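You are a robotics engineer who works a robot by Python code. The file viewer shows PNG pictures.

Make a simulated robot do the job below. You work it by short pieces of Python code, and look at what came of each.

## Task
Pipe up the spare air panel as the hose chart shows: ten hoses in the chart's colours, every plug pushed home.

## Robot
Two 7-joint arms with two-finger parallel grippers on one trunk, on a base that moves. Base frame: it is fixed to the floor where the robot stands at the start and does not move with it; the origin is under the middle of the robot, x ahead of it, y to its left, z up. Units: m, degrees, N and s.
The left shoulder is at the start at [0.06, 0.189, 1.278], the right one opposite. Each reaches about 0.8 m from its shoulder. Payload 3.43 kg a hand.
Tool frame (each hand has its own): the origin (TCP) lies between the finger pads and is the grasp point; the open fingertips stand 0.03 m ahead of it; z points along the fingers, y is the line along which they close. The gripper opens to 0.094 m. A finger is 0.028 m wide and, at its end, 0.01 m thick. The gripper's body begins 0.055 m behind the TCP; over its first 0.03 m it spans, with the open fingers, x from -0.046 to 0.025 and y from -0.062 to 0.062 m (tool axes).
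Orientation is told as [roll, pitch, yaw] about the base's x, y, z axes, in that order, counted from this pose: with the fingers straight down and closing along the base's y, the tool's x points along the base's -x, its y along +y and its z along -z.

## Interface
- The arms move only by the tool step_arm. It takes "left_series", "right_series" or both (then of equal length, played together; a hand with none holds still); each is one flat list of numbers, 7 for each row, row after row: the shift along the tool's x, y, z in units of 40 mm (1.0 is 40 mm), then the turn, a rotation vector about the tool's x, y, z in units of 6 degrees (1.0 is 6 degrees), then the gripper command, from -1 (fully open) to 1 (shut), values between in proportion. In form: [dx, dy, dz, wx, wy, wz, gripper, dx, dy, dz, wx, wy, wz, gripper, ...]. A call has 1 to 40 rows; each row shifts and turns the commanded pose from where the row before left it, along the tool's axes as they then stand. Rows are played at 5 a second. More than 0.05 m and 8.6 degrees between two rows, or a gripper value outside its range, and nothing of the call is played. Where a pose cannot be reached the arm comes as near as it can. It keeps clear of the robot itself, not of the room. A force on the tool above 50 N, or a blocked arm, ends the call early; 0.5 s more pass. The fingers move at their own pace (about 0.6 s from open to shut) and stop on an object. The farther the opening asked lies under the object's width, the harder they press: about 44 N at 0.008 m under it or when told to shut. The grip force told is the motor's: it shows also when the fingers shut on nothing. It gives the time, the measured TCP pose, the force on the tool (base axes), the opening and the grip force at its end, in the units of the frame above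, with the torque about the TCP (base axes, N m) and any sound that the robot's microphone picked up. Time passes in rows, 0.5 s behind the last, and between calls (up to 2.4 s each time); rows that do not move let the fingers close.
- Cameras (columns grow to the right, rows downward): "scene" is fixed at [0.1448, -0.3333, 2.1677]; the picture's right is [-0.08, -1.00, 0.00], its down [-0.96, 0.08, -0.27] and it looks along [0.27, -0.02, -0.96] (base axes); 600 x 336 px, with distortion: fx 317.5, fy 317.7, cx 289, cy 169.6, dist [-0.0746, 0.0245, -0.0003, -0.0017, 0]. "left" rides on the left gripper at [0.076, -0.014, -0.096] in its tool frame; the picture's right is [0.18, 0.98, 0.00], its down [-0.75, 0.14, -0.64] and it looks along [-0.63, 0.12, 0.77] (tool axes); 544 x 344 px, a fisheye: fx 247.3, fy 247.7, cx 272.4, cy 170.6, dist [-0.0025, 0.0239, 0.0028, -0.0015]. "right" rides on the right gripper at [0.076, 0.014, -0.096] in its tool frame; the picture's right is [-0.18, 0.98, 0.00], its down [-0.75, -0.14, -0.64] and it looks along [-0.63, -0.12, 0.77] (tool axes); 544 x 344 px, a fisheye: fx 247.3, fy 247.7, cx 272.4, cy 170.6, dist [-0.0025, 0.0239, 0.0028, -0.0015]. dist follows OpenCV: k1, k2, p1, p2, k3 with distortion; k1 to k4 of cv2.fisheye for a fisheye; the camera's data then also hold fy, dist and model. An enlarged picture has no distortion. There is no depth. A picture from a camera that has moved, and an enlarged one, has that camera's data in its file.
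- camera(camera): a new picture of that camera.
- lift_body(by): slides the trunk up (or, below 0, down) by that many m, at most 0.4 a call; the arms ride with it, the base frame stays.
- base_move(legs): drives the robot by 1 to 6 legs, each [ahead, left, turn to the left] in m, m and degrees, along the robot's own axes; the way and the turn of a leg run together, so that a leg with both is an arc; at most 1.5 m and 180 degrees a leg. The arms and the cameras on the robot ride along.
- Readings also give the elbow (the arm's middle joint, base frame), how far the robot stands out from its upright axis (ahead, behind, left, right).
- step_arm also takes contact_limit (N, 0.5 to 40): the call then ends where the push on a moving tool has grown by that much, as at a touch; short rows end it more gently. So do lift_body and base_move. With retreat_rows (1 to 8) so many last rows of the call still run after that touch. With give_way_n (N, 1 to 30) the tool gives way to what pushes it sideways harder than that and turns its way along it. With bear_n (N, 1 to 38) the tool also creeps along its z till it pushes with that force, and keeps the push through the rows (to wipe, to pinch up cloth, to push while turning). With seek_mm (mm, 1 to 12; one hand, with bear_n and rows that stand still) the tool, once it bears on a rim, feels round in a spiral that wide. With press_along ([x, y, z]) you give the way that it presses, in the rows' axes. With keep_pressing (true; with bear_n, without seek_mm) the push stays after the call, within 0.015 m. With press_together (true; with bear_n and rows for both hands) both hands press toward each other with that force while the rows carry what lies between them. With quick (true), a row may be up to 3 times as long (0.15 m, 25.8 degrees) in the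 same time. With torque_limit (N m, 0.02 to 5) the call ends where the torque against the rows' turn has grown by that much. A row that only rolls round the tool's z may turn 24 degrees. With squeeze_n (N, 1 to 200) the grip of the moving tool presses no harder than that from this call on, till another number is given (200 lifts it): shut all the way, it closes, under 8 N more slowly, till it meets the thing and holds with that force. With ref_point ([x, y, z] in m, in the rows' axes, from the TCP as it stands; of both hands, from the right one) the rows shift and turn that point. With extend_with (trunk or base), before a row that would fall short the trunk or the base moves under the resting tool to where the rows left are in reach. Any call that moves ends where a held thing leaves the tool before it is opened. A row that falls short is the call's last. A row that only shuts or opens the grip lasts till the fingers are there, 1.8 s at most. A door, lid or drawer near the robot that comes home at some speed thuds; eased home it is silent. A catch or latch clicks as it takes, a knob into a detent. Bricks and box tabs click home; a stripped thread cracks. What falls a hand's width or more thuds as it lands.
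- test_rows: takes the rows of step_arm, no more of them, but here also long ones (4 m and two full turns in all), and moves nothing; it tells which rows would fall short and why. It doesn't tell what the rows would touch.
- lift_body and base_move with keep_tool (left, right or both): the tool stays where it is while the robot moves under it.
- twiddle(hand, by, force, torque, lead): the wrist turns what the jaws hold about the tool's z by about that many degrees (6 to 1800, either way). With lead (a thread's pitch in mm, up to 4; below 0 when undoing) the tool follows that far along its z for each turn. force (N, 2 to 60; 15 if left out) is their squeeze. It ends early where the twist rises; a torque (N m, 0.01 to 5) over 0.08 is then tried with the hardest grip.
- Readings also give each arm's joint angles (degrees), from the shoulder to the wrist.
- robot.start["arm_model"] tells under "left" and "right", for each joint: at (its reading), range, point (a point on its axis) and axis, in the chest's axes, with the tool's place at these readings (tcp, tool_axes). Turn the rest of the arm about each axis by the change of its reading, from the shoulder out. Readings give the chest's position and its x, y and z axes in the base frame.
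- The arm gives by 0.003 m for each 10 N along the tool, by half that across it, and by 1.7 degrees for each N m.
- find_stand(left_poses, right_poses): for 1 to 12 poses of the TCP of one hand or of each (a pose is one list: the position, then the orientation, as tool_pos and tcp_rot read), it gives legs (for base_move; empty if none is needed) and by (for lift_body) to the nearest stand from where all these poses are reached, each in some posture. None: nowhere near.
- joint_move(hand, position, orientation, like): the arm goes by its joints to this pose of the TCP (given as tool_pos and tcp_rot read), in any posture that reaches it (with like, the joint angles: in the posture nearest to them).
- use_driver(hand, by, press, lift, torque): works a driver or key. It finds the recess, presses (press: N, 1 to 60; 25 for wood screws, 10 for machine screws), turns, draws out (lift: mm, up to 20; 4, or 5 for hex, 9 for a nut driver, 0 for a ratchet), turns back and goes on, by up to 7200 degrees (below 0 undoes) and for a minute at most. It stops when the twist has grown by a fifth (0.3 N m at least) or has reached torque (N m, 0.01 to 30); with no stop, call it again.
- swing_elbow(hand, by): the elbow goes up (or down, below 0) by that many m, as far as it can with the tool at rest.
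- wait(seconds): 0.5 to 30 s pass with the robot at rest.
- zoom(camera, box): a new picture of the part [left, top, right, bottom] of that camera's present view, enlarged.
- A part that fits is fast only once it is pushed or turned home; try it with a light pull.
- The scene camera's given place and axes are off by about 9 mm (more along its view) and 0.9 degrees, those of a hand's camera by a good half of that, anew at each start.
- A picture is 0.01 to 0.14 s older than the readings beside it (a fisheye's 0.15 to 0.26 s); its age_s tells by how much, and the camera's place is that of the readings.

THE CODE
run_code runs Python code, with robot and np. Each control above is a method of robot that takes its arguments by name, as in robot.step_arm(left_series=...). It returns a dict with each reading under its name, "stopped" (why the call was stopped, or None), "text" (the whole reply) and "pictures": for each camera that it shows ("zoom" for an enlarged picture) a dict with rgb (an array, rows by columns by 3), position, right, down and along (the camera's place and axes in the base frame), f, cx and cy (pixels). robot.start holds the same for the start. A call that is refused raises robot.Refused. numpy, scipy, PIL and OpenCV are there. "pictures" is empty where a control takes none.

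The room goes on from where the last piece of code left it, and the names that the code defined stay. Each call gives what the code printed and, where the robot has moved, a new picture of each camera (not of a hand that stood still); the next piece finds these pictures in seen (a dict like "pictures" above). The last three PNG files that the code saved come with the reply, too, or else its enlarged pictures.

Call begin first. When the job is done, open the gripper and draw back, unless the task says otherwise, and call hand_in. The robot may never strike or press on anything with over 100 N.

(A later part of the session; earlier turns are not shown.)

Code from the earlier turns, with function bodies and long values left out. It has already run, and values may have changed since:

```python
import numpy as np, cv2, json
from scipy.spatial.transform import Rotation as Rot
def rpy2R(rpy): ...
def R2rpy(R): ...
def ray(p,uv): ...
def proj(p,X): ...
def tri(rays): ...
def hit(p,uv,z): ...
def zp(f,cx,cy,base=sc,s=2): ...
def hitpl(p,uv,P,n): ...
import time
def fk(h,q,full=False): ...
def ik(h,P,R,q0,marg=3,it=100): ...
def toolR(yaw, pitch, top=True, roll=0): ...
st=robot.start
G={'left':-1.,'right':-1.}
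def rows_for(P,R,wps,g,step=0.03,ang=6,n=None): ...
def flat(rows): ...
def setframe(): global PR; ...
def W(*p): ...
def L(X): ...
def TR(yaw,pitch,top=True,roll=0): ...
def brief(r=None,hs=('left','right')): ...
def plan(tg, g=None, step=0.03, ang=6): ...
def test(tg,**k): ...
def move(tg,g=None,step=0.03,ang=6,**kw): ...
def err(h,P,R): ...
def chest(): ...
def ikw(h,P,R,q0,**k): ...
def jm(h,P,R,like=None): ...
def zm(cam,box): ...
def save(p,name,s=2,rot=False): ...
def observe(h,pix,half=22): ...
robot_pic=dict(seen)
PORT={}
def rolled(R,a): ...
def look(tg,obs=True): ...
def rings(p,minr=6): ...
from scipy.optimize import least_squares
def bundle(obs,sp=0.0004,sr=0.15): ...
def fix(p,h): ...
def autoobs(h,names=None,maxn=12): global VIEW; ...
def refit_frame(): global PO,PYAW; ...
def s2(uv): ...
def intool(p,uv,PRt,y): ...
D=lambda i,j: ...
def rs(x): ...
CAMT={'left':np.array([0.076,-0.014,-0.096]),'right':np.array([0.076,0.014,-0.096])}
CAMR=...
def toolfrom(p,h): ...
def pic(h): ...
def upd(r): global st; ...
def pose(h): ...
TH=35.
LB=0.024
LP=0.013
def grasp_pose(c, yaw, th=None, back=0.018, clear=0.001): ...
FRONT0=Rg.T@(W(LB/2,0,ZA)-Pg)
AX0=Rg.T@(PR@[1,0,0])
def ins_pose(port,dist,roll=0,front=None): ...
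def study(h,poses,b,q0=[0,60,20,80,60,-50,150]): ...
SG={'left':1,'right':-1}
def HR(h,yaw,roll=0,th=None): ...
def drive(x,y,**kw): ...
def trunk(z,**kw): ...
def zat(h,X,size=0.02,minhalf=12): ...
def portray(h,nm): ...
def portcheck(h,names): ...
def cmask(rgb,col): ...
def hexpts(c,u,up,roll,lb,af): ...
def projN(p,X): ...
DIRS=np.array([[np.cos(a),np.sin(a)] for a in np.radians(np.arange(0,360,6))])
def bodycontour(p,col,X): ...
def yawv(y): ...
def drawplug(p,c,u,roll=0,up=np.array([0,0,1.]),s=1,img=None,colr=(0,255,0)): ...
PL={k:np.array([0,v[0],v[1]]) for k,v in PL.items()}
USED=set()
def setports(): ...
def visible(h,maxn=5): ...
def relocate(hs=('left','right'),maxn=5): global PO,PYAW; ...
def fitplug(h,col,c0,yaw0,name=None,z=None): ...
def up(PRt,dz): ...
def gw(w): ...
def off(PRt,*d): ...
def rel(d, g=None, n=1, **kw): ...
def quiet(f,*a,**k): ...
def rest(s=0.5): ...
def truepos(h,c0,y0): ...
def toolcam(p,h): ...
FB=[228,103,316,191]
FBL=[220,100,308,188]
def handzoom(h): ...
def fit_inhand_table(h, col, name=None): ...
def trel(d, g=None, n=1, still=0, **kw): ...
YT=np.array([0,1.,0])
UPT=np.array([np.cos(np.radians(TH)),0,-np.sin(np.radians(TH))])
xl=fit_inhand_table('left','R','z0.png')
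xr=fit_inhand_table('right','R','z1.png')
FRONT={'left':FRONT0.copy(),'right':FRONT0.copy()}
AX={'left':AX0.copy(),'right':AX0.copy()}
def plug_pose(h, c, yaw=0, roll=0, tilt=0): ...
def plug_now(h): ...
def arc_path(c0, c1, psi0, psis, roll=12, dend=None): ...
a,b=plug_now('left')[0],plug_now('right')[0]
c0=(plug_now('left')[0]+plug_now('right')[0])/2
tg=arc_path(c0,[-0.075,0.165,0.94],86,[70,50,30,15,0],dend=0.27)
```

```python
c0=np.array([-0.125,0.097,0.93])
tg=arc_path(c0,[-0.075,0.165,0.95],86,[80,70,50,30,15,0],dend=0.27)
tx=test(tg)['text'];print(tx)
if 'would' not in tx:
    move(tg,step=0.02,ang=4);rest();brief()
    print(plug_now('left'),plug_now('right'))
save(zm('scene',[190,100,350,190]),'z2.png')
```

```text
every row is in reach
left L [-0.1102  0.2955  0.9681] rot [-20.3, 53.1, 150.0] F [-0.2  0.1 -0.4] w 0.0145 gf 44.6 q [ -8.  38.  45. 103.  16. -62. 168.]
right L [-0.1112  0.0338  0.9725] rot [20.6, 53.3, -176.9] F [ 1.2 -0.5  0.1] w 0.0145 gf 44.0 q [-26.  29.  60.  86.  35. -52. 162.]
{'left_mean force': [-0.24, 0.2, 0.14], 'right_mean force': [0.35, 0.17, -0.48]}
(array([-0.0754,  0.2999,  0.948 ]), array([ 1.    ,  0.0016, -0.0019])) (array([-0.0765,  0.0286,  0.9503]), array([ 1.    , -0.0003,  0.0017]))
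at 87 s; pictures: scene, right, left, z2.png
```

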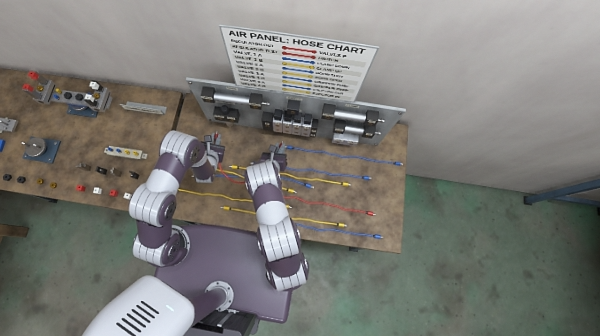

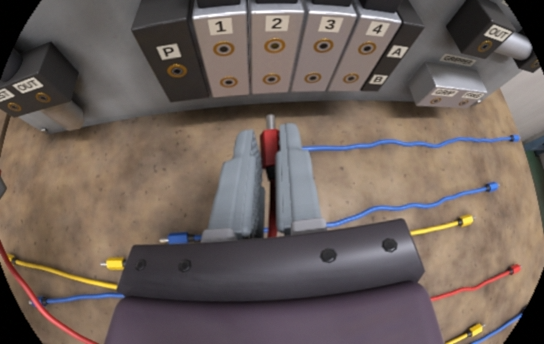

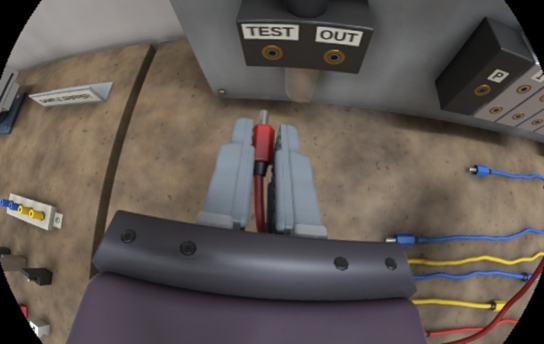

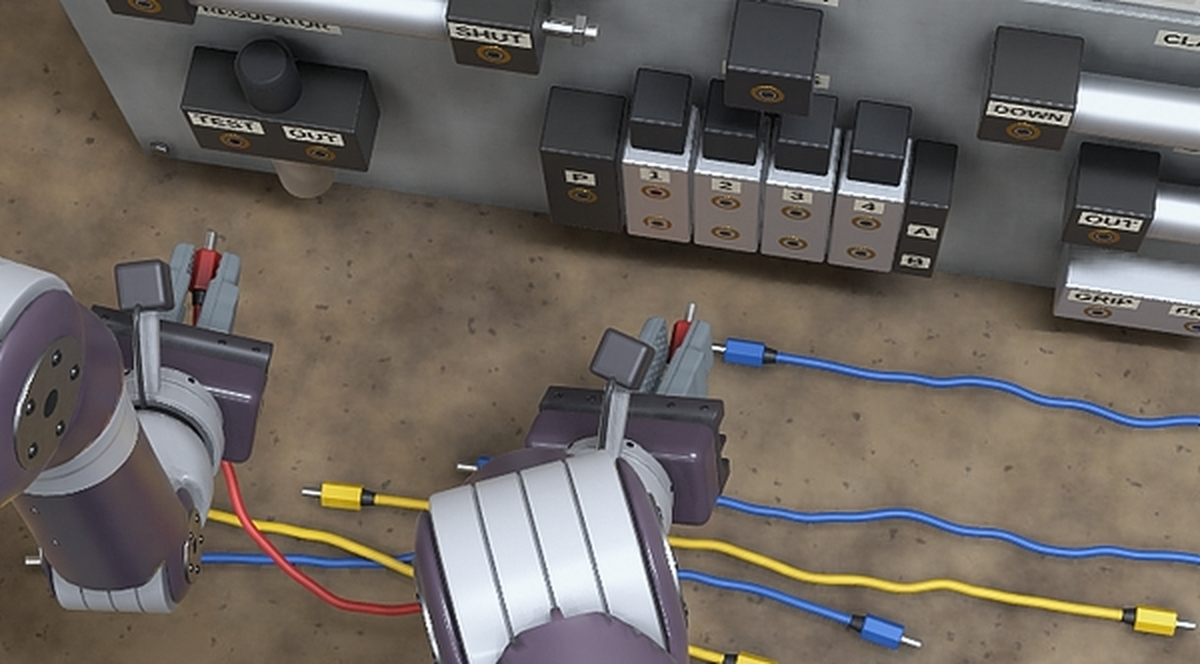

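```python
def pnp(h,names,verbose=True):
    # true tool pose from the rings seen now
    P0,Rr=pose(h);obs=[]
    for k in names:
        pf=fix(robot_pic[h],h);uv=proj(pf,PORT[k]);half=max(12,247*0.018/np.linalg.norm(PORT[k]-pf['position']))
        if not(10<uv[0]<534 and 10<uv[1]<334): continue
        raw=zm(h,[max(0,uv[0]-half),max(0,uv[1]-half),min(544,uv[0]+half),min(344,uv[1]+half)]);p=toolcam(raw,h)
        rs=rings(p);e=proj(p,Rr.T@(PORT[k]-P0))
        if not rs: continue
        b=min(rs,key=lambda r:np.hypot(r[0]-e[0],r[1]-e[1]));o,d=ray(p,b[:2])
        if np.linalg.norm(np.cross(Rr.T@(PORT[k]-P0)-o,d))<0.008: obs.append((k,o,d))
    Pr=np.array(st[h+'_tool_pos']);Pm=0.65*P0+0.35*Pr
    def res(x):
        R=Rot.from_rotvec(x[3:]).as_matrix()@Rr;P=Pm+x[:3];out=[]
        for k,o,d in obs:
            v=R.T@(PORT[k]-P)-o;out+=list(np.cross(v/np.linalg.norm(v),d)/0.0008)
        return np.r_[out,x[:3]/0.001,x[3:]/np.radians(0.15)]
    s=least_squares(res,np.zeros(6),loss='soft_l1',x_scale=0.001);x=s.x
    if verbose: print(' pnp',h,[o[0] for o in obs],'shift',(PR.T@x[:3]*1000).round(1),np.degrees(x[3:]).round(2),'res',np.abs(s.fun[:-6]).max().round(1) if obs else None)
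    return Pm+x[:3],Rot.from_rotvec(x[3:]).as_matrix()@Rr,len(obs)
def near(port,k=4):
    return sorted([q for q in PL if q not in USED],key=lambda q:np.linalg.norm(PL[q]-PL[port]))[:k]
def tipoff(h,port,names=None):
    P,R,n_=pnp(h,names or near(port));tip=L(P+R@(FRONT[h]+AX[h]*LP));u=PR.T@R@AX[h]
    e=tip-PL[port];print(' tip-port mm',(e*1000).round(1),'axis deg',np.degrees(u[1:]).round(1));return e,u
def show_hand(h,name,box=None,port=None):
    raw=zm(h,box or ([218,75,326,183] if h=='right' else [210,72,318,180]));p=toolcam(raw,h)
    im=drawplug(p,FRONT[h]-AX[h]*LB/2,AX[h],0,UPT,s=1.5);save(im,name,1)
move({'left':[plug_pose('left',PL['ROUT']+[-0.04,0,0],0,12),plug_pose('left',PL['ROUT']+[-0.021,0,0],0,12)],'right':[plug_pose('right',[-0.06,0.01,0.94],0,12)]*2},step=0.015);rest()
brief();e,u=tipoff('left','ROUT',['ROUT','TEST','P'])
show_hand('left','z0.png');show_hand('right','z1.png')
```

```text
left L [-0.0555  0.2505  0.9621] rot [-20.3, 53.1, 150.0] F [ 0.4 -0.3 -0.5] w 0.0145 gf 44.4 q [-14.  44.  39.  92.  25. -52. 163.]
right L [-0.0948  0.015   0.96  ] rot [20.6, 53.3, -176.9] F [-0.5  0.1 -0.7] w 0.0145 gf 44.0 q [-21.  32.  60.  82.  30. -51. 162.]
{'left_mean force': [-0.02, -0.05, -0.56], 'right_mean force': [-0.25, 0.12, -0.19]}
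 pnp left ['ROUT', 'TEST', 'P'] shift [1.8 2.1 0.7] [ 0.07 -0.03 -0.08] res 0.2
 tip-port mm [-6.8  3.5  0.6] axis deg [-0. -0.]
at 89 s; pictures: scene, right, left, z0.png, z1.png
```

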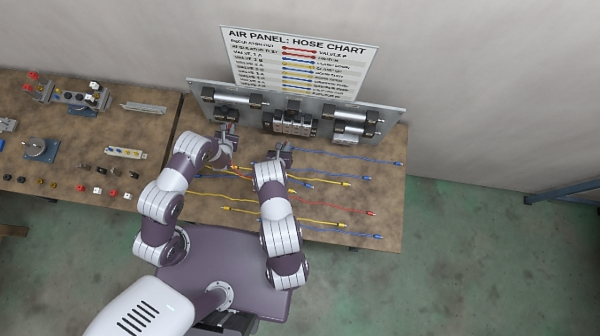

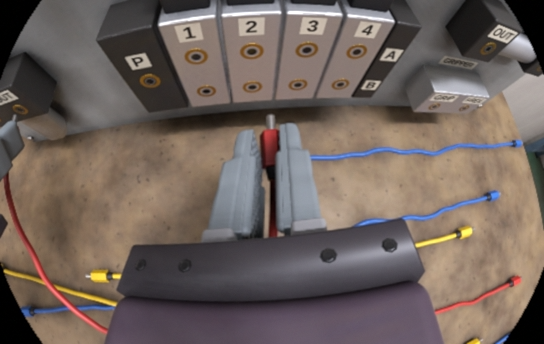

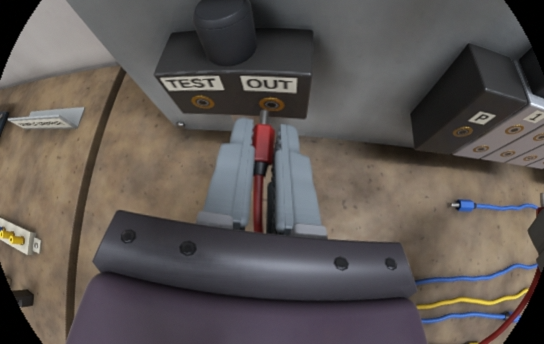

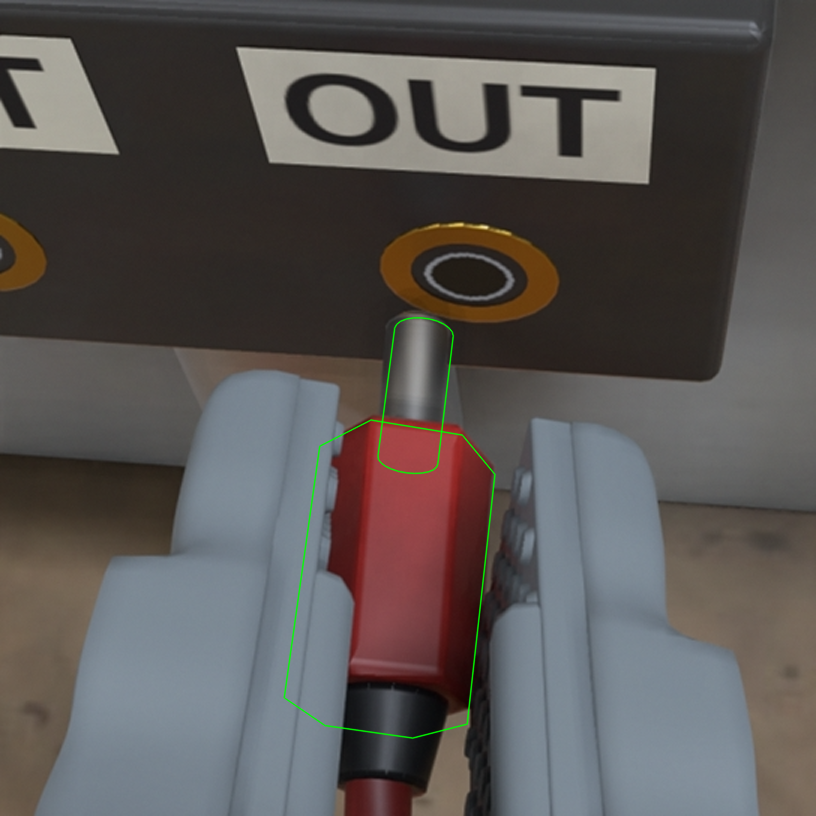

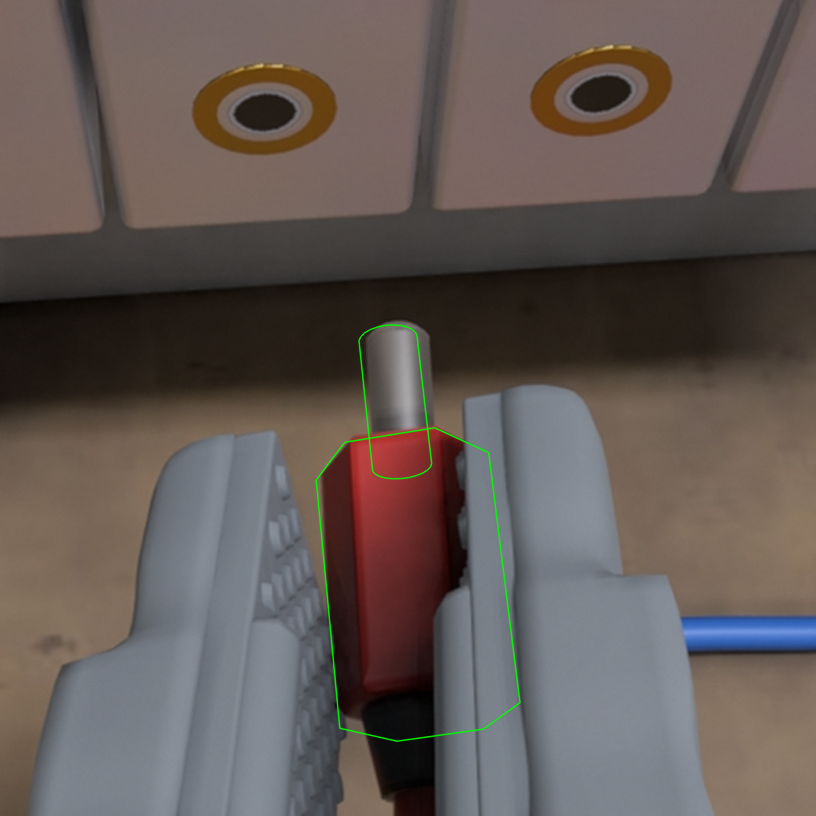

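```python
from scipy.ndimage import map_coordinates
from scipy.optimize import minimize
def grads(rgb,sig):
    f=cv2.GaussianBlur(np.log(rgb.astype(np.float32)+25),(0,0),sig)
    return cv2.Sobel(f,cv2.CV_32F,1,0,ksize=3)/8,cv2.Sobel(f,cv2.CV_32F,0,1,ksize=3)/8
def plug_edges(p,f,u,upv,roll,dims,side):
    lb,af,rp,lp=dims
    v=np.cross(upv,u);v/=np.linalg.norm(v);w=np.cross(u,v);a=np.radians(roll+np.arange(6)*60)
    ring=af/np.sqrt(3)*(np.cos(a)[:,None]*v+np.sin(a)[:,None]*w)
    segs=[(f+ring[1],f+ring[2],1.5),(f+ring[1],f+ring[1]-u*lb*0.55,1),(f+ring[2],f+ring[2]-u*lb*0.55,1),(f+ring[1]-u*lb+(ring[2]-ring[1])*0.25,f+ring[2]-u*lb+(ring[1]-ring[2])*0.25,0.5)]
    far=(0,1) if (ring[0][1]*side>0) else (3,2)
    segs+=[(f+ring[far[0]],f+ring[far[1]],1),(f+ring[far[0]],f+ring[far[0]]-u*lb*0.4,1),(f+ring[far[1]]-u*lb*0.55,f+ring[far[1]]-u*lb*0.95,1)]
    s=np.cross(f-p['position'],u);s/=np.linalg.norm(s)
    segs+=[(f+s*rp+u*0.005,f+s*rp+u*(lp-0.001),2),(f-s*rp+u*0.005,f-s*rp+u*(lp-0.001),2)]
    t_=np.cross(u,s);t_*=np.sign(t_@upv);tipc=f+u*lp
    arc=[tipc+rp*0.9*(np.cos(b)*s+np.sin(b)*t_) for b in np.radians([40,90,140])]
    segs+=[(arc[0],arc[1],0.5),(arc[1],arc[2],0.5)]
    A=projN(p,[x[0] for x in segs]);B=projN(p,[x[1] for x in segs]);return A,B,np.array([x[2] for x in segs])
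TS=np.linspace(0.1,0.9,9)
def edge_score(g,A,B,w):
    d=B-A;nn=np.c_[-d[:,1],d[:,0]];nn/=np.linalg.norm(nn,axis=1)[:,None]
    Q=(A[:,None]+d[:,None]*TS[None,:,None]).astype(np.float32)
    gx=cv2.remap(g[0],Q[...,0],Q[...,1],cv2.INTER_LINEAR);gy=cv2.remap(g[1],Q[...,0],Q[...,1],cv2.INTER_LINEAR)
    m=np.linalg.norm((gx*nn[:,0,None,None]+gy*nn[:,1,None,None]).mean(1),axis=1)
    return (np.sqrt(m+1e-4)*w).sum()
DIMS=[0.0235,0.0138,0.003,0.013]
def inhand(h,name=None,free=False,setit=True):
    raw,p=handzoom(h);side=1 if h=='left' else -1
    def par(x):
        u=AX0*np.cos(np.radians(x[2]))+YT*np.sin(np.radians(x[2]))
        return FRONT0-AX0*0.018+AX0*x[0]/1000+YT*x[1]/1000+u*0.018,u
    def sc_(x,g):
        f,u=par(x);dims=DIMS if len(x)<5 else np.array(x[4:])/1000
        return -edge_score(g,*plug_edges(p,f,u,UPT,x[3]*3,dims,side))+0.01*x[1]**2+0.002*x[3]**2
    g=grads(raw['rgb'],3.5)
    cand=sorted([(sc_([a,l,y,0],g),a,l,y) for a in np.arange(-3,3.1,0.6) for l in (-0.8,-0.4,0,0.4,0.8) for y in np.arange(-6,6.1,1.5)])[:3]
    g2=grads(raw['rgb'],1.8);best=None
    for c in cand:
        x0=np.array(list(c[1:])+[0]+([d*1000 for d in DIMS] if free else []))
        s=minimize(sc_,x0,args=(g2,),method='Nelder-Mead',options=dict(initial_simplex=np.vstack([x0,x0+0.3*np.eye(len(x0))]),xatol=0.02,fatol=1e-4))
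        if best is None or s.fun<best.fun: best=s
    x=best.x;f,u=par(x);print(h,'in hand: ahead %.1f lat %.1f yaw %.1f roll %.0f score %.2f'%(x[0],x[1],x[2],x[3]*3,-best.fun),x[4:].round(1))
    if setit: FRONT[h]=f;AX[h]=u
    if name:
        im=cv2.resize(raw['rgb'],None,fx=1.5,fy=1.5,interpolation=cv2.INTER_CUBIC)
        A,B,_=plug_edges(p,f,u,UPT,x[3]*3,DIMS if not free else x[4:]/1000,side)
        for a_,b_ in zip(A,B): cv2.line(im,tuple(np.round(((a_+.5)*1.5-.5)*16).astype(int).tolist()),tuple(np.round(((b_+.5)*1.5-.5)*16).astype(int).tolist()),(0,255,0),1,cv2.LINE_AA,4)
        save(im[40:700,160:660],name,1)
    return x
t0=time.time();inhand('left','z0.png',True);inhand('right','z1.png',True);inhand('left');inhand('right');print(time.time()-t0)
```

```text
left in hand: ahead 0.7 lat 0.9 yaw -4.1 roll -1 score 3.70 [23.5 13.6  2.4 13. ]
right in hand: ahead 0.3 lat -0.3 yaw 2.1 roll -0 score 4.52 [23.9 13.6  3.  13.1]
left in hand: ahead 0.7 lat -0.1 yaw 1.2 roll 2 score 3.31 []
right in hand: ahead 0.3 lat -0.2 yaw 2.0 roll -1 score 4.41 []
5.96914267539978
at 89 s; pictures: z0.png, z1.png
```

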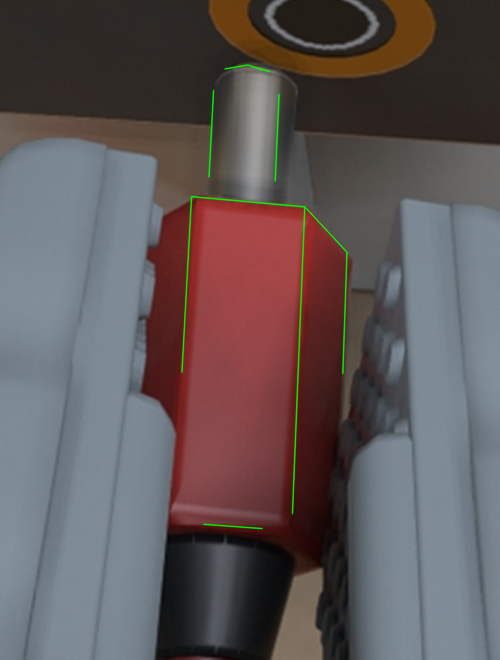

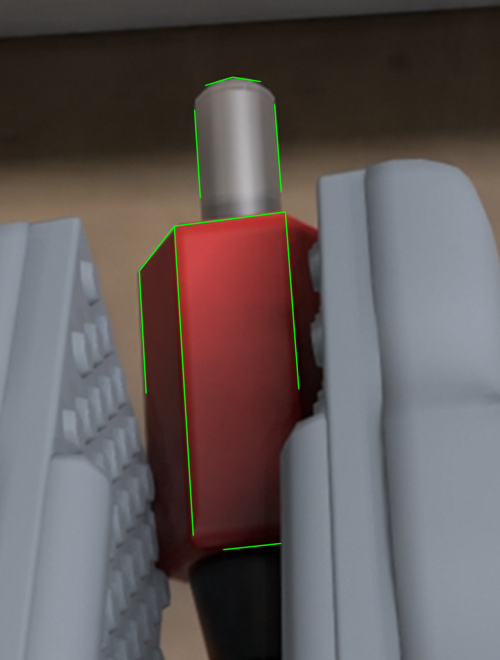

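```python
LAT0={'left':0.6,'right':-0.3};DIMS=[0.0238,0.0137,0.003,0.013]
def inhand(h,name=None,setit=True):
    raw,p=handzoom(h);side=1 if h=='left' else -1
    def par(x):
        u=AX0*np.cos(np.radians(x[2]))+YT*np.sin(np.radians(x[2]))
        return FRONT0-AX0*0.018+AX0*x[0]/1000+YT*x[1]/1000+u*0.018,u
    def sc_(x,g):
        f,u=par(x)
        return -edge_score(g,*plug_edges(p,f,u,UPT,x[3]*3,DIMS,side))+1.0*(x[1]-LAT0[h])**2+0.003*x[3]**2
    g=grads(raw['rgb'],3.5)
    cand=sorted([(sc_([a,LAT0[h],y,r],g),a,LAT0[h],y,r) for a in np.arange(-4,4.1,0.5) for r in (-3,0,3) for y in np.arange(-6,6.1,1)])[:4]
    g2=grads(raw['rgb'],1.8);best=None
    for c in cand:
        x0=np.array(c[1:],float)
        s=minimize(sc_,x0,args=(g2,),method='Nelder-Mead',options=dict(initial_simplex=np.vstack([x0,x0+0.3*np.eye(len(x0))]),xatol=0.02,fatol=1e-4))
        if best is None or s.fun<best.fun: best=s
    x=best.x;f,u=par(x);print(h,'in hand: ahead %.1f lat %.1f yaw %.1f roll %.0f score %.2f'%(x[0],x[1],x[2],x[3]*3,-best.fun))
    if setit: FRONT[h]=f;AX[h]=u
    im=cv2.resize(raw['rgb'],None,fx=1.5,fy=1.5,interpolation=cv2.INTER_CUBIC)
    A,B,_=plug_edges(p,f,u,UPT,x[3]*3,DIMS,side)
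    for a_,b_ in zip(A,B): cv2.line(im,tuple(np.round(((a_+.5)*1.5-.5)*16).astype(int).tolist()),tuple(np.round(((b_+.5)*1.5-.5)*16).astype(int).tolist()),(0,255,0),1,cv2.LINE_AA,4)
    if name: save(im[40:700,200:620],name,1)
    return x,im[40:700,200:620]
def plug_pose(h,c,yaw=0,roll=0,tilt=0):
    R=HR(h,yaw,roll)
    if tilt: R=Rot.from_rotvec(np.cross(R@AX0,[0,0,1.])*np.radians(tilt)).as_matrix()@R
    w=np.cross(AX[h],AX0);R=R@Rot.from_rotvec(w).as_matrix()
    return W(c)-R@FRONT[h],R
inhand('left','z0.png');inhand('right')
def correct(h,port,gap,names=None,roll=12):
    # move so that the pin tip is 'gap' before the port, on its axis
    P,R,n_=pnp(h,names or near(port));P1,R1=plug_pose(h,PL[port]+[-LP-gap,0,0]+BIAS[h],0,roll)
    rows=rows_for(P,R,[(P1,R1)],G[h],step=0.01,ang=3)+[[0]*6+[G[h]]]*2
    r=upd(robot.step_arm(**{h+'_series':flat(rows)}));
    if r['stopped']:print('STOPPED',r['stopped'])
    return tipoff(h,port,names)
BIAS={'left':np.zeros(3),'right':np.zeros(3)}
e,u=correct('left','ROUT',0.007,['ROUT','TEST','P'])
show_hand('left','z1.png');save(zat('right',PORT['ROUT']-PR@[0.015,0,0],0.04),'z2.png',1.5)
```

```text
left in hand: ahead 0.7 lat 0.4 yaw 0.0 roll -2 score 3.15
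right in hand: ahead 0.3 lat -0.3 yaw 2.2 roll -0 score 4.49
 pnp left ['ROUT', 'TEST', 'P'] shift [1.8 2.1 0.7] [ 0.07 -0.03 -0.08] res 0.2
 pnp left ['ROUT', 'TEST', 'P'] shift [ 2.6  2.3 -0.1] [ 0.07 -0.02 -0.12] res 0.4
 tip-port mm [-6.8 -0.3  0.6] axis deg [ 0.  -0.2]
at 90 s; pictures: scene, left, z0.png, z1.png, z2.png
```

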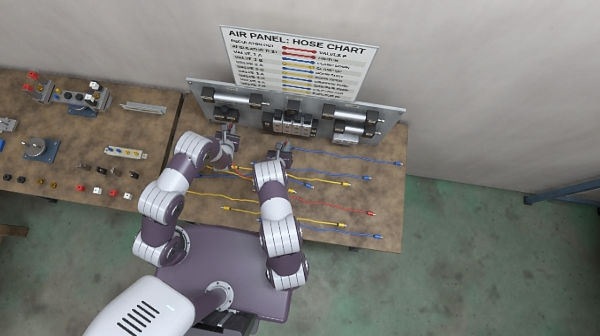

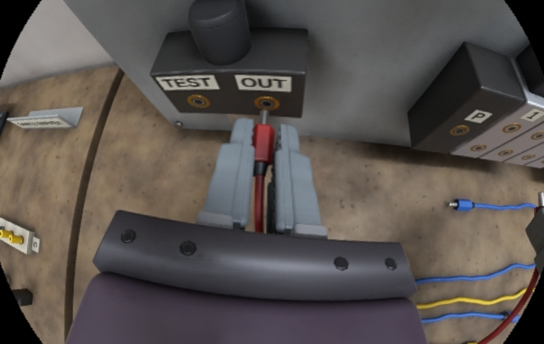

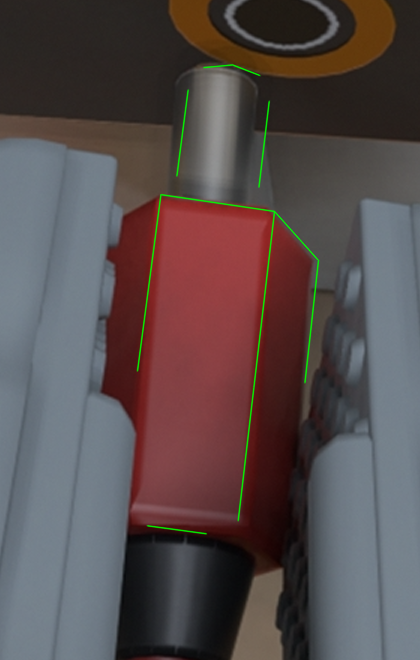

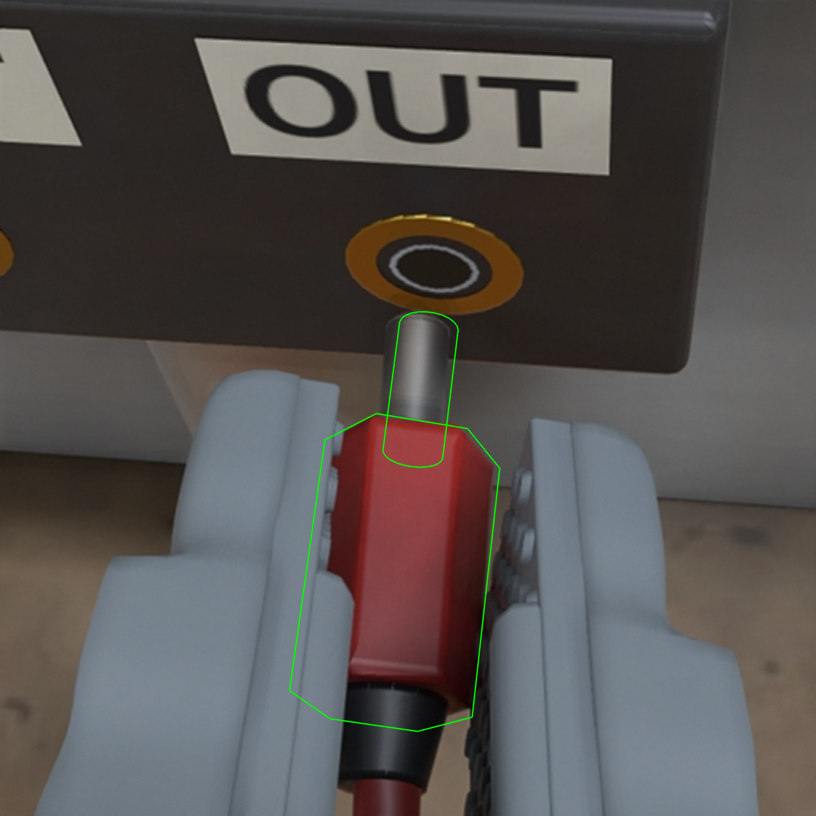

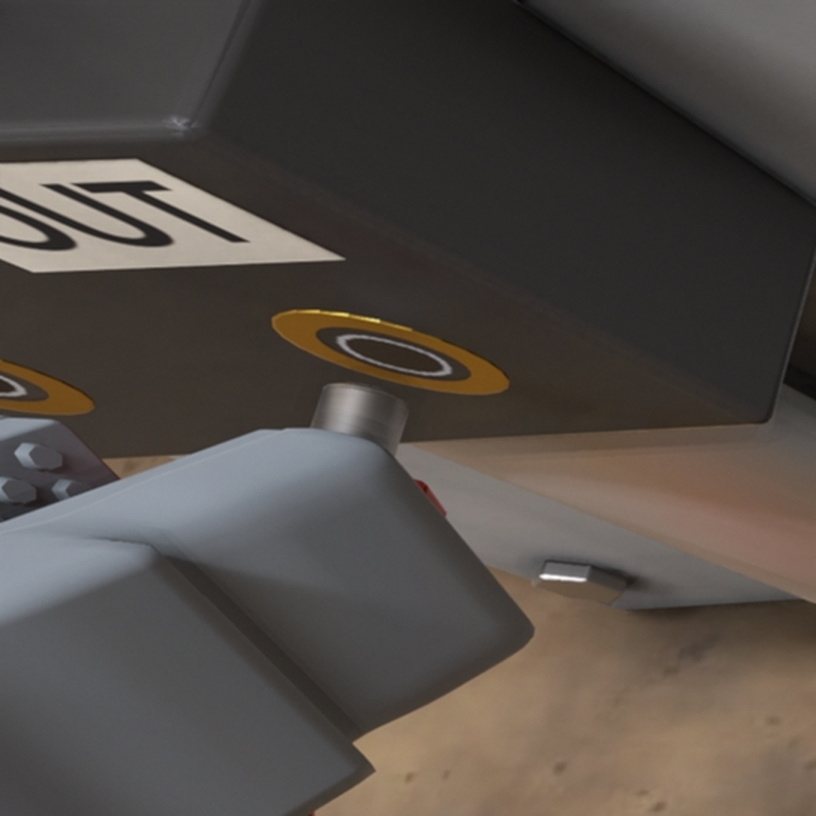

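```python
def sethand(h,a,l,y):
    u=AX0*np.cos(np.radians(y))+YT*np.sin(np.radians(y));FRONT[h]=FRONT0-AX0*0.018+AX0*a/1000+YT*l/1000+u*0.018;AX[h]=u
sethand('left',0.5,0.5,-1.8)
def Fp(h): return PR.T@np.array(st.get(h+'_mean force',st[h+'_force']))
def stat(h,port,offs=np.zeros(3)):
    P,R=pose(h);P=0.65*P+0.35*np.array(st[h+'_tool_pos']);tip=L(P+R@(FRONT[h]+AX[h]*LP))+offs-PL[port]
    print(' tip',(tip*1000).round(1),'F',Fp(h).round(1),'T',(PR.T@np.array(st[h+'_wrist_torque'])).round(2),'w',st[h+'_width'],[ (k,v) for k,v in st.items() if 'sound' in k or 'heard' in k]);return tip
OFFS=np.array([0.0022,0.0022,0.0003])
rel({'left':(0.004,-0.0005,-0.0006)},n=2);rest();stat('left','ROUT',OFFS)
for i in range(6):
    r=rel({'left':(0.003,0,0)},n=3,contact_limit=6);tx=r['text'];rest();stat('left','ROUT',OFFS)
    if r['stopped']: print(tx);break
show_hand('left','z1.png');save(zat('right',PORT['ROUT']-PR@[0.01,0,0],0.04),'z2.png',1.5)
```

```text
tip [-1.6 -1.  -0.5] F [ 0.2  0.1 -0.1] T [ 0.02 -0.03  0.01] w 0.0144 []
 tip [0.9 0.1 0.2] F [-1.9  0.3  0.8] T [-0.    0.01  0.02] w 0.0144 []
 tip [ 3.  -0.9  0.9] F [-1.9  1.5  1.2] T [ 0.04 -0.    0.09] w 0.0144 []
 tip [ 3.8 -0.5  0.3] F [-4.7 -0.2  0.7] T [-0.    0.06  0.01] w 0.0144 []
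 tip [ 7.3 -0.8 -0. ] F [-6.8  0.7  1.6] T [0.03 0.07 0.05] w 0.0144 []
 tip [ 7.1 -0.6  0. ] F [-10.    2.9   2.9] T [0.04 0.05 0.2 ] w 0.0144 []
 tip [ 8.5  0.  -0.7] F [-13.3   1.8   2.5] T [0.04 0.17 0.11] w 0.0145 []
at 100 s; pictures: scene, left, z1.png, z2.png
```

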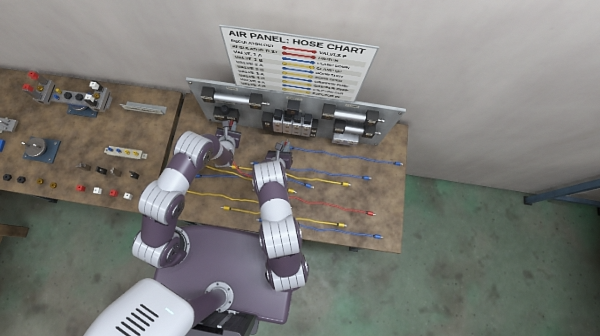

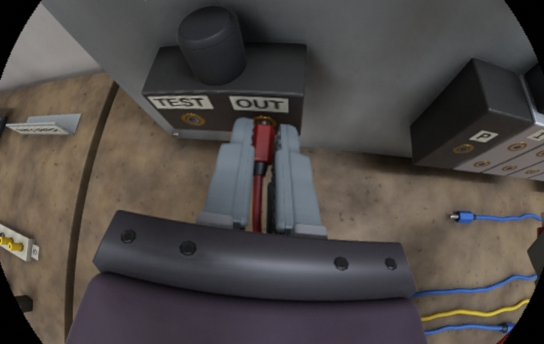

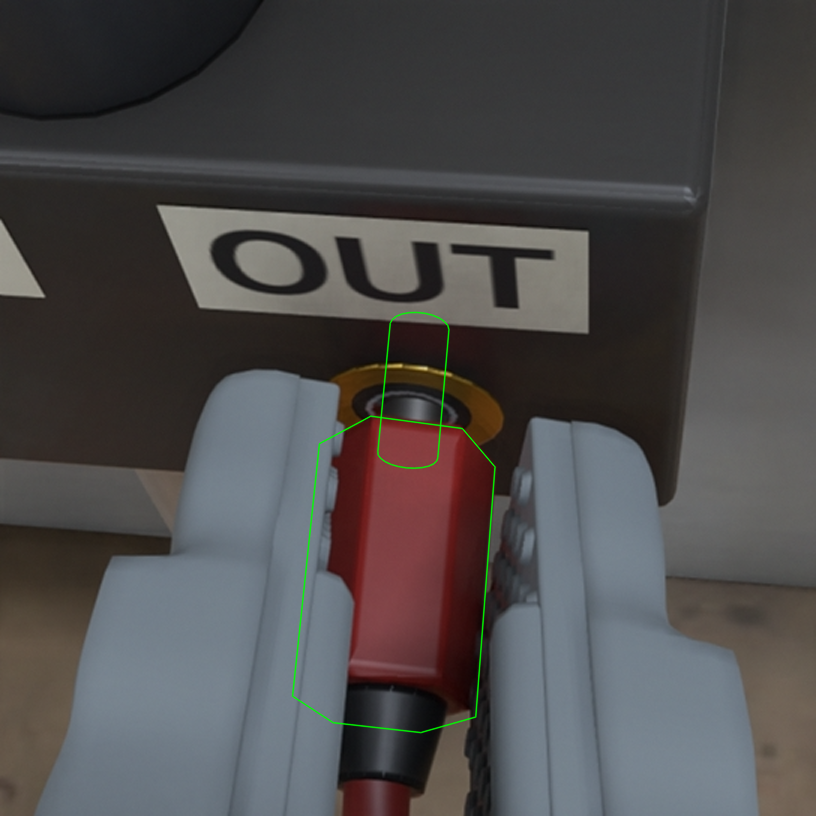

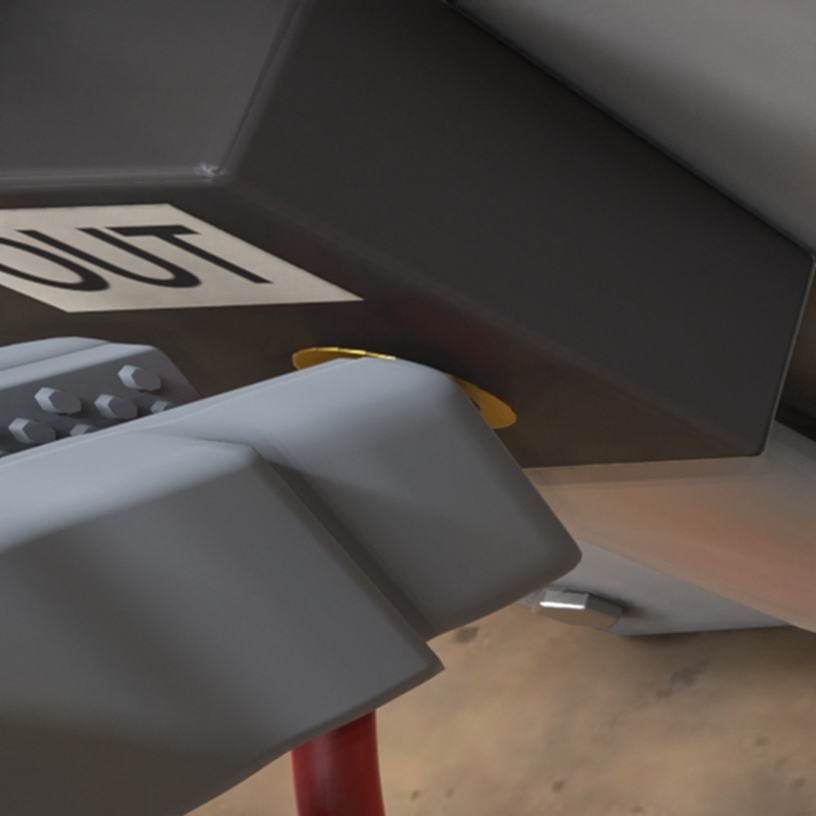

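```python
def sounds(r): return [l for l in r['text'].split('\n') if any(w in l.lower() for w in ('sound','click','heard','thud','crack'))]
for i in range(9):
    r=rel({'left':(0.002,0,0)},n=2,contact_limit=10);s1=sounds(r);r2=rest();print(s1,sounds(r2));tip=stat('left','ROUT',OFFS)
    if r['stopped'] or s1 or sounds(r2) or Fp('left')[0]<-29: break
show_hand('left','z1.png');save(zat('right',PORT['ROUT']-PR@[0.01,0,0],0.04),'z2.png',1.5)
```

```text
['heard: snap'] []
 tip [12.2  1.2  1.1] F [-11.1  -0.3   0.3] T [0.02 0.23 0.01] w 0.0145 []
at 101 s; pictures: scene, left, z1.png, z2.png
```

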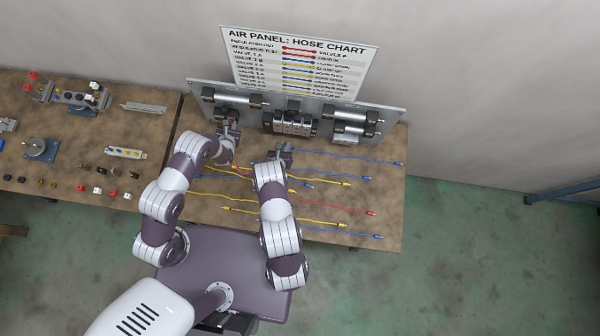

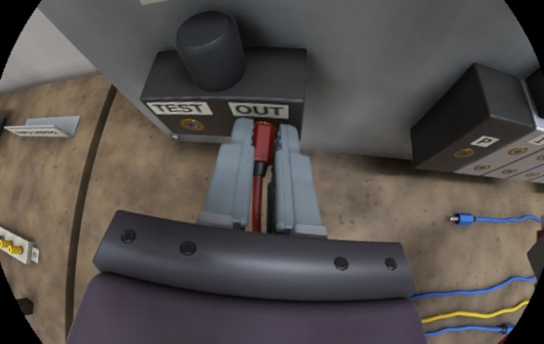

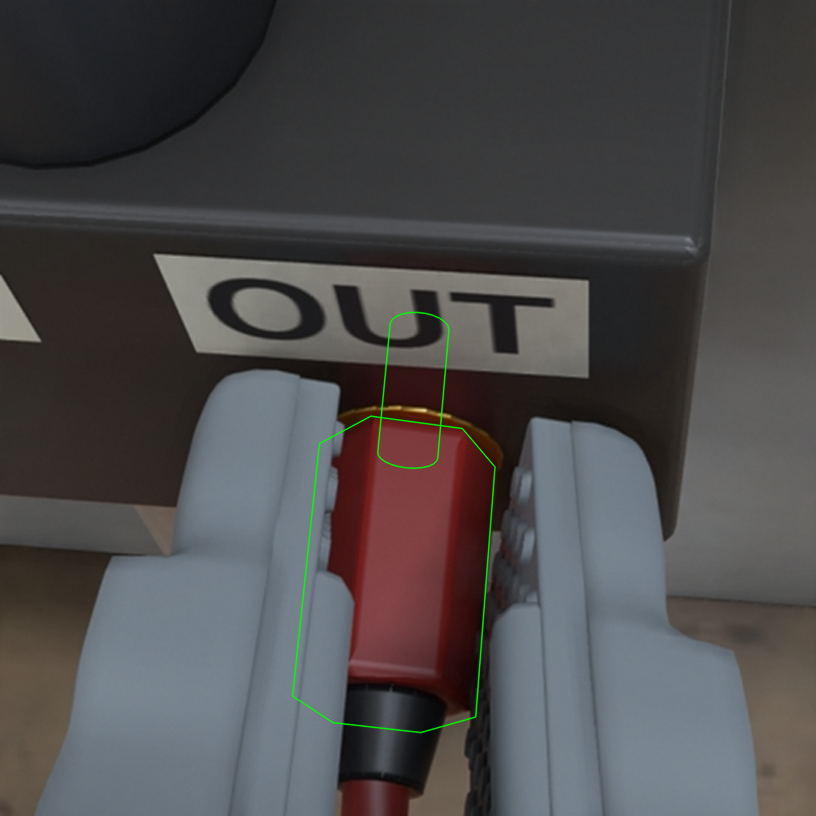

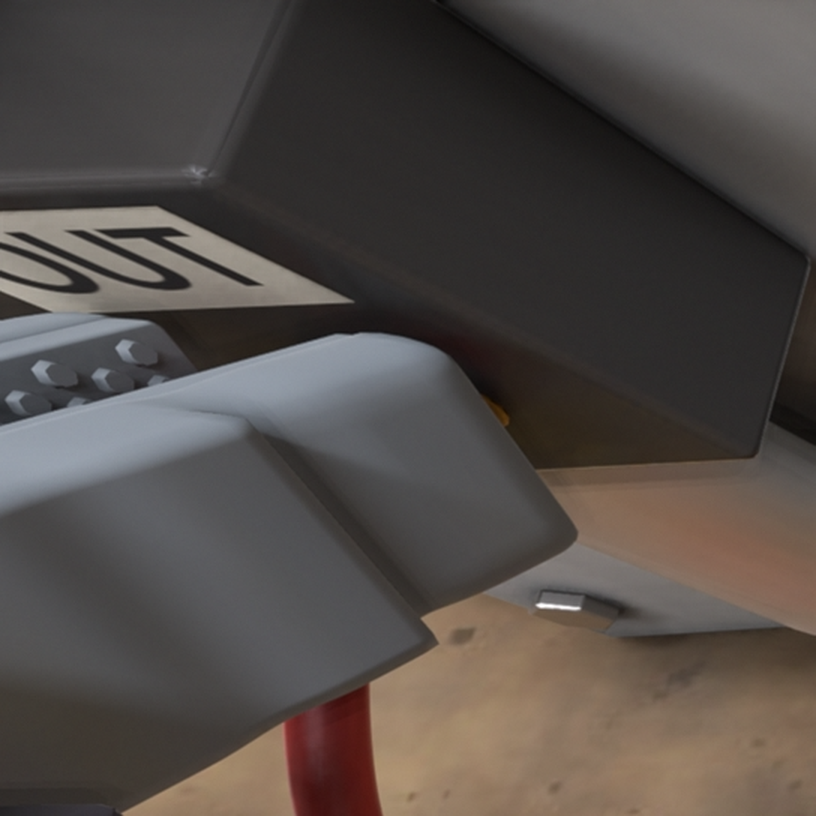

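```python
print([ (k,v) for k,v in r.items() if k not in robot.start])
r=rel({'left':(0.003,0,0)},n=3,contact_limit=10);print(sounds(r));rest();stat('left','ROUT',OFFS)
for i in range(6):
    r=rel({'left':(-0.003,0,0)},n=2,contact_limit=10);print(sounds(r));rest();stat('left','ROUT',OFFS)
    if Fp('left')[0]>3.5:break
show_hand('left','z1.png')
```

```text
[("left joints allow a turn about the tool's z of", [330.0, -10.0]), ('heard', 'snap')]
[]
 tip [12.5  0.9  0.3] F [-15.2  -0.8   0.7] T [0.07 0.3  0.03] w 0.0145 []
[]
 tip [12.4  1.5  1.6] F [-8.9  2.7  2. ] T [0.08 0.17 0.1 ] w 0.0145 []
[]
 tip [13.   1.1  0.8] F [-2.9  4.3  1.4] T [0.08 0.05 0.16] w 0.0145 []
[]
 tip [12.5  1.7  1. ] F [ 1.9  2.3 -0.2] T [ 0.05 -0.01  0.1 ] w 0.0145 []
[]
 tip [13.5  1.   0.3] F [7.3 2.2 0.3] T [ 0.03 -0.13  0.06] w 0.0145 []
at 107 s; pictures: scene, z1.png
```

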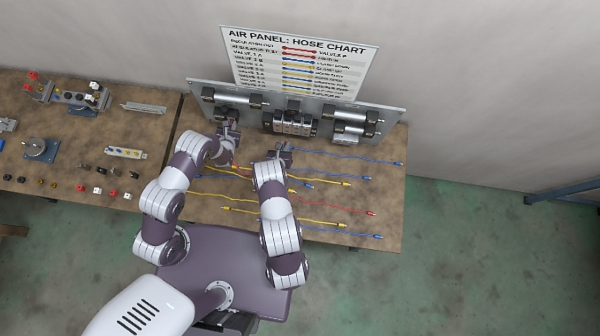

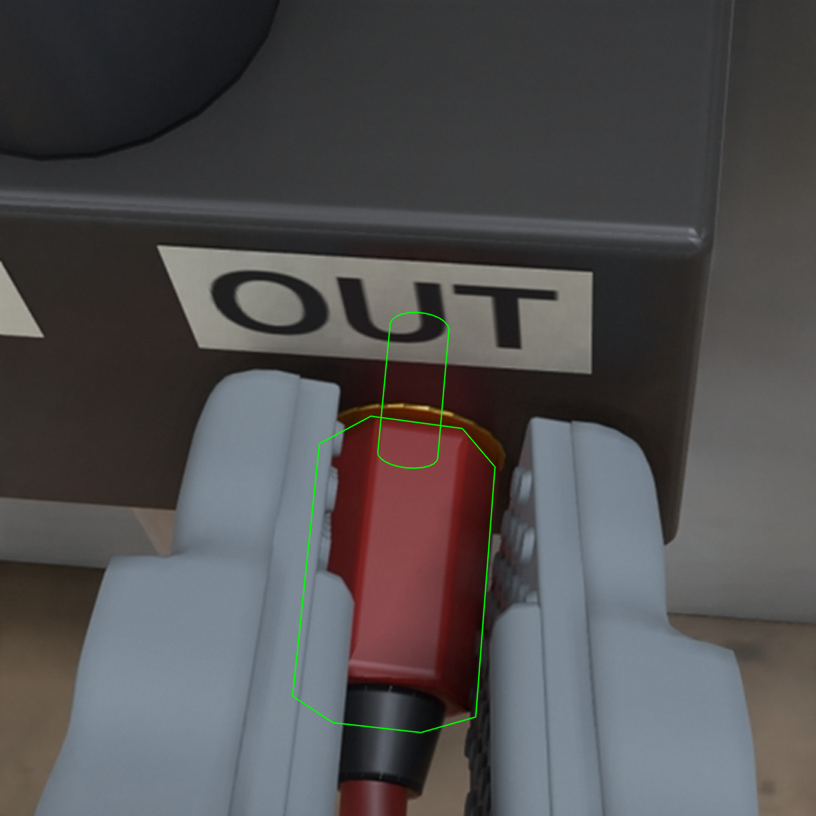

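```python
def release(h,port,w=0.027,back=(-0.025,0,0.04)):
    F=Fp(h);rel({h:np.clip(F*np.array([0.0005,0.0003,0.0003]),-0.006,0.006)})
    trel({h:(0,0,0)},g={h:gw(w)},still=2)
    r=rel({h:(-0.006,0,0.003)},n=2,contact_limit=6)
    r=rel({h:back},n=4,contact_limit=6);rest();USED.add(port);print('released',port,st[h+'_width'],Fp(h).round(1))
release('left','ROUT')
p=zat('left',PORT['ROUT']-PR@[0.012,0,0],0.04);save(p,'z0.png',1)
move({'left':[off(pose('left'),-0.03,0.085,0.03)]});
move({'right':[plug_pose('right',PL['P']+[-0.04,0,0],0,12),plug_pose('right',PL['P']+[-0.021,0,0],0,12)]},step=0.015);rest()
inhand('right','z1.png',setit=False)
e,u=correct('right','P',0.007);brief()
show_hand('right','z2.png')
```

```text
released ROUT 0.0275 [ 0.2 -0.3 -0.1]
right in hand: ahead 0.3 lat -0.4 yaw 1.5 roll 1 score 3.87
 pnp right ['P', '1A', '1B', '2A'] shift [2.2 2.  1. ] [ 0.   -0.02 -0.02] res 0.4
 pnp right ['P', '1A', '1B', '2A'] shift [1.8 1.5 1.3] [ 0.   -0.04 -0.02] res 0.3
 tip-port mm [-7.2  0.2  0.3] axis deg [-0.1 -0.1]
left L [-0.0983  0.3334  1.0339] rot [-20.4, 53.6, 149.9] F [0.2 0.3 0.3] w 0.0275 gf 0.0 q [ -0.  24.  44. 109.  10. -54. 165.]
right L [-0.0565  0.1054  0.9568] rot [19.9, 52.7, -175.1] F [-0.1 -0.8 -0.1] w 0.0145 gf 43.4 q [-31.  42.  50.  72.  46. -43. 151.]
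{'left_mean force': [0.14, 0.31, 0.2], 'right_mean force': [-0.08, -0.66, -0.18], "right joints allow a turn about the tool's z of": [40.0, -330.0]}
at 117 s; pictures: scene, right, left, z0.png, z1.png, z2.png
```

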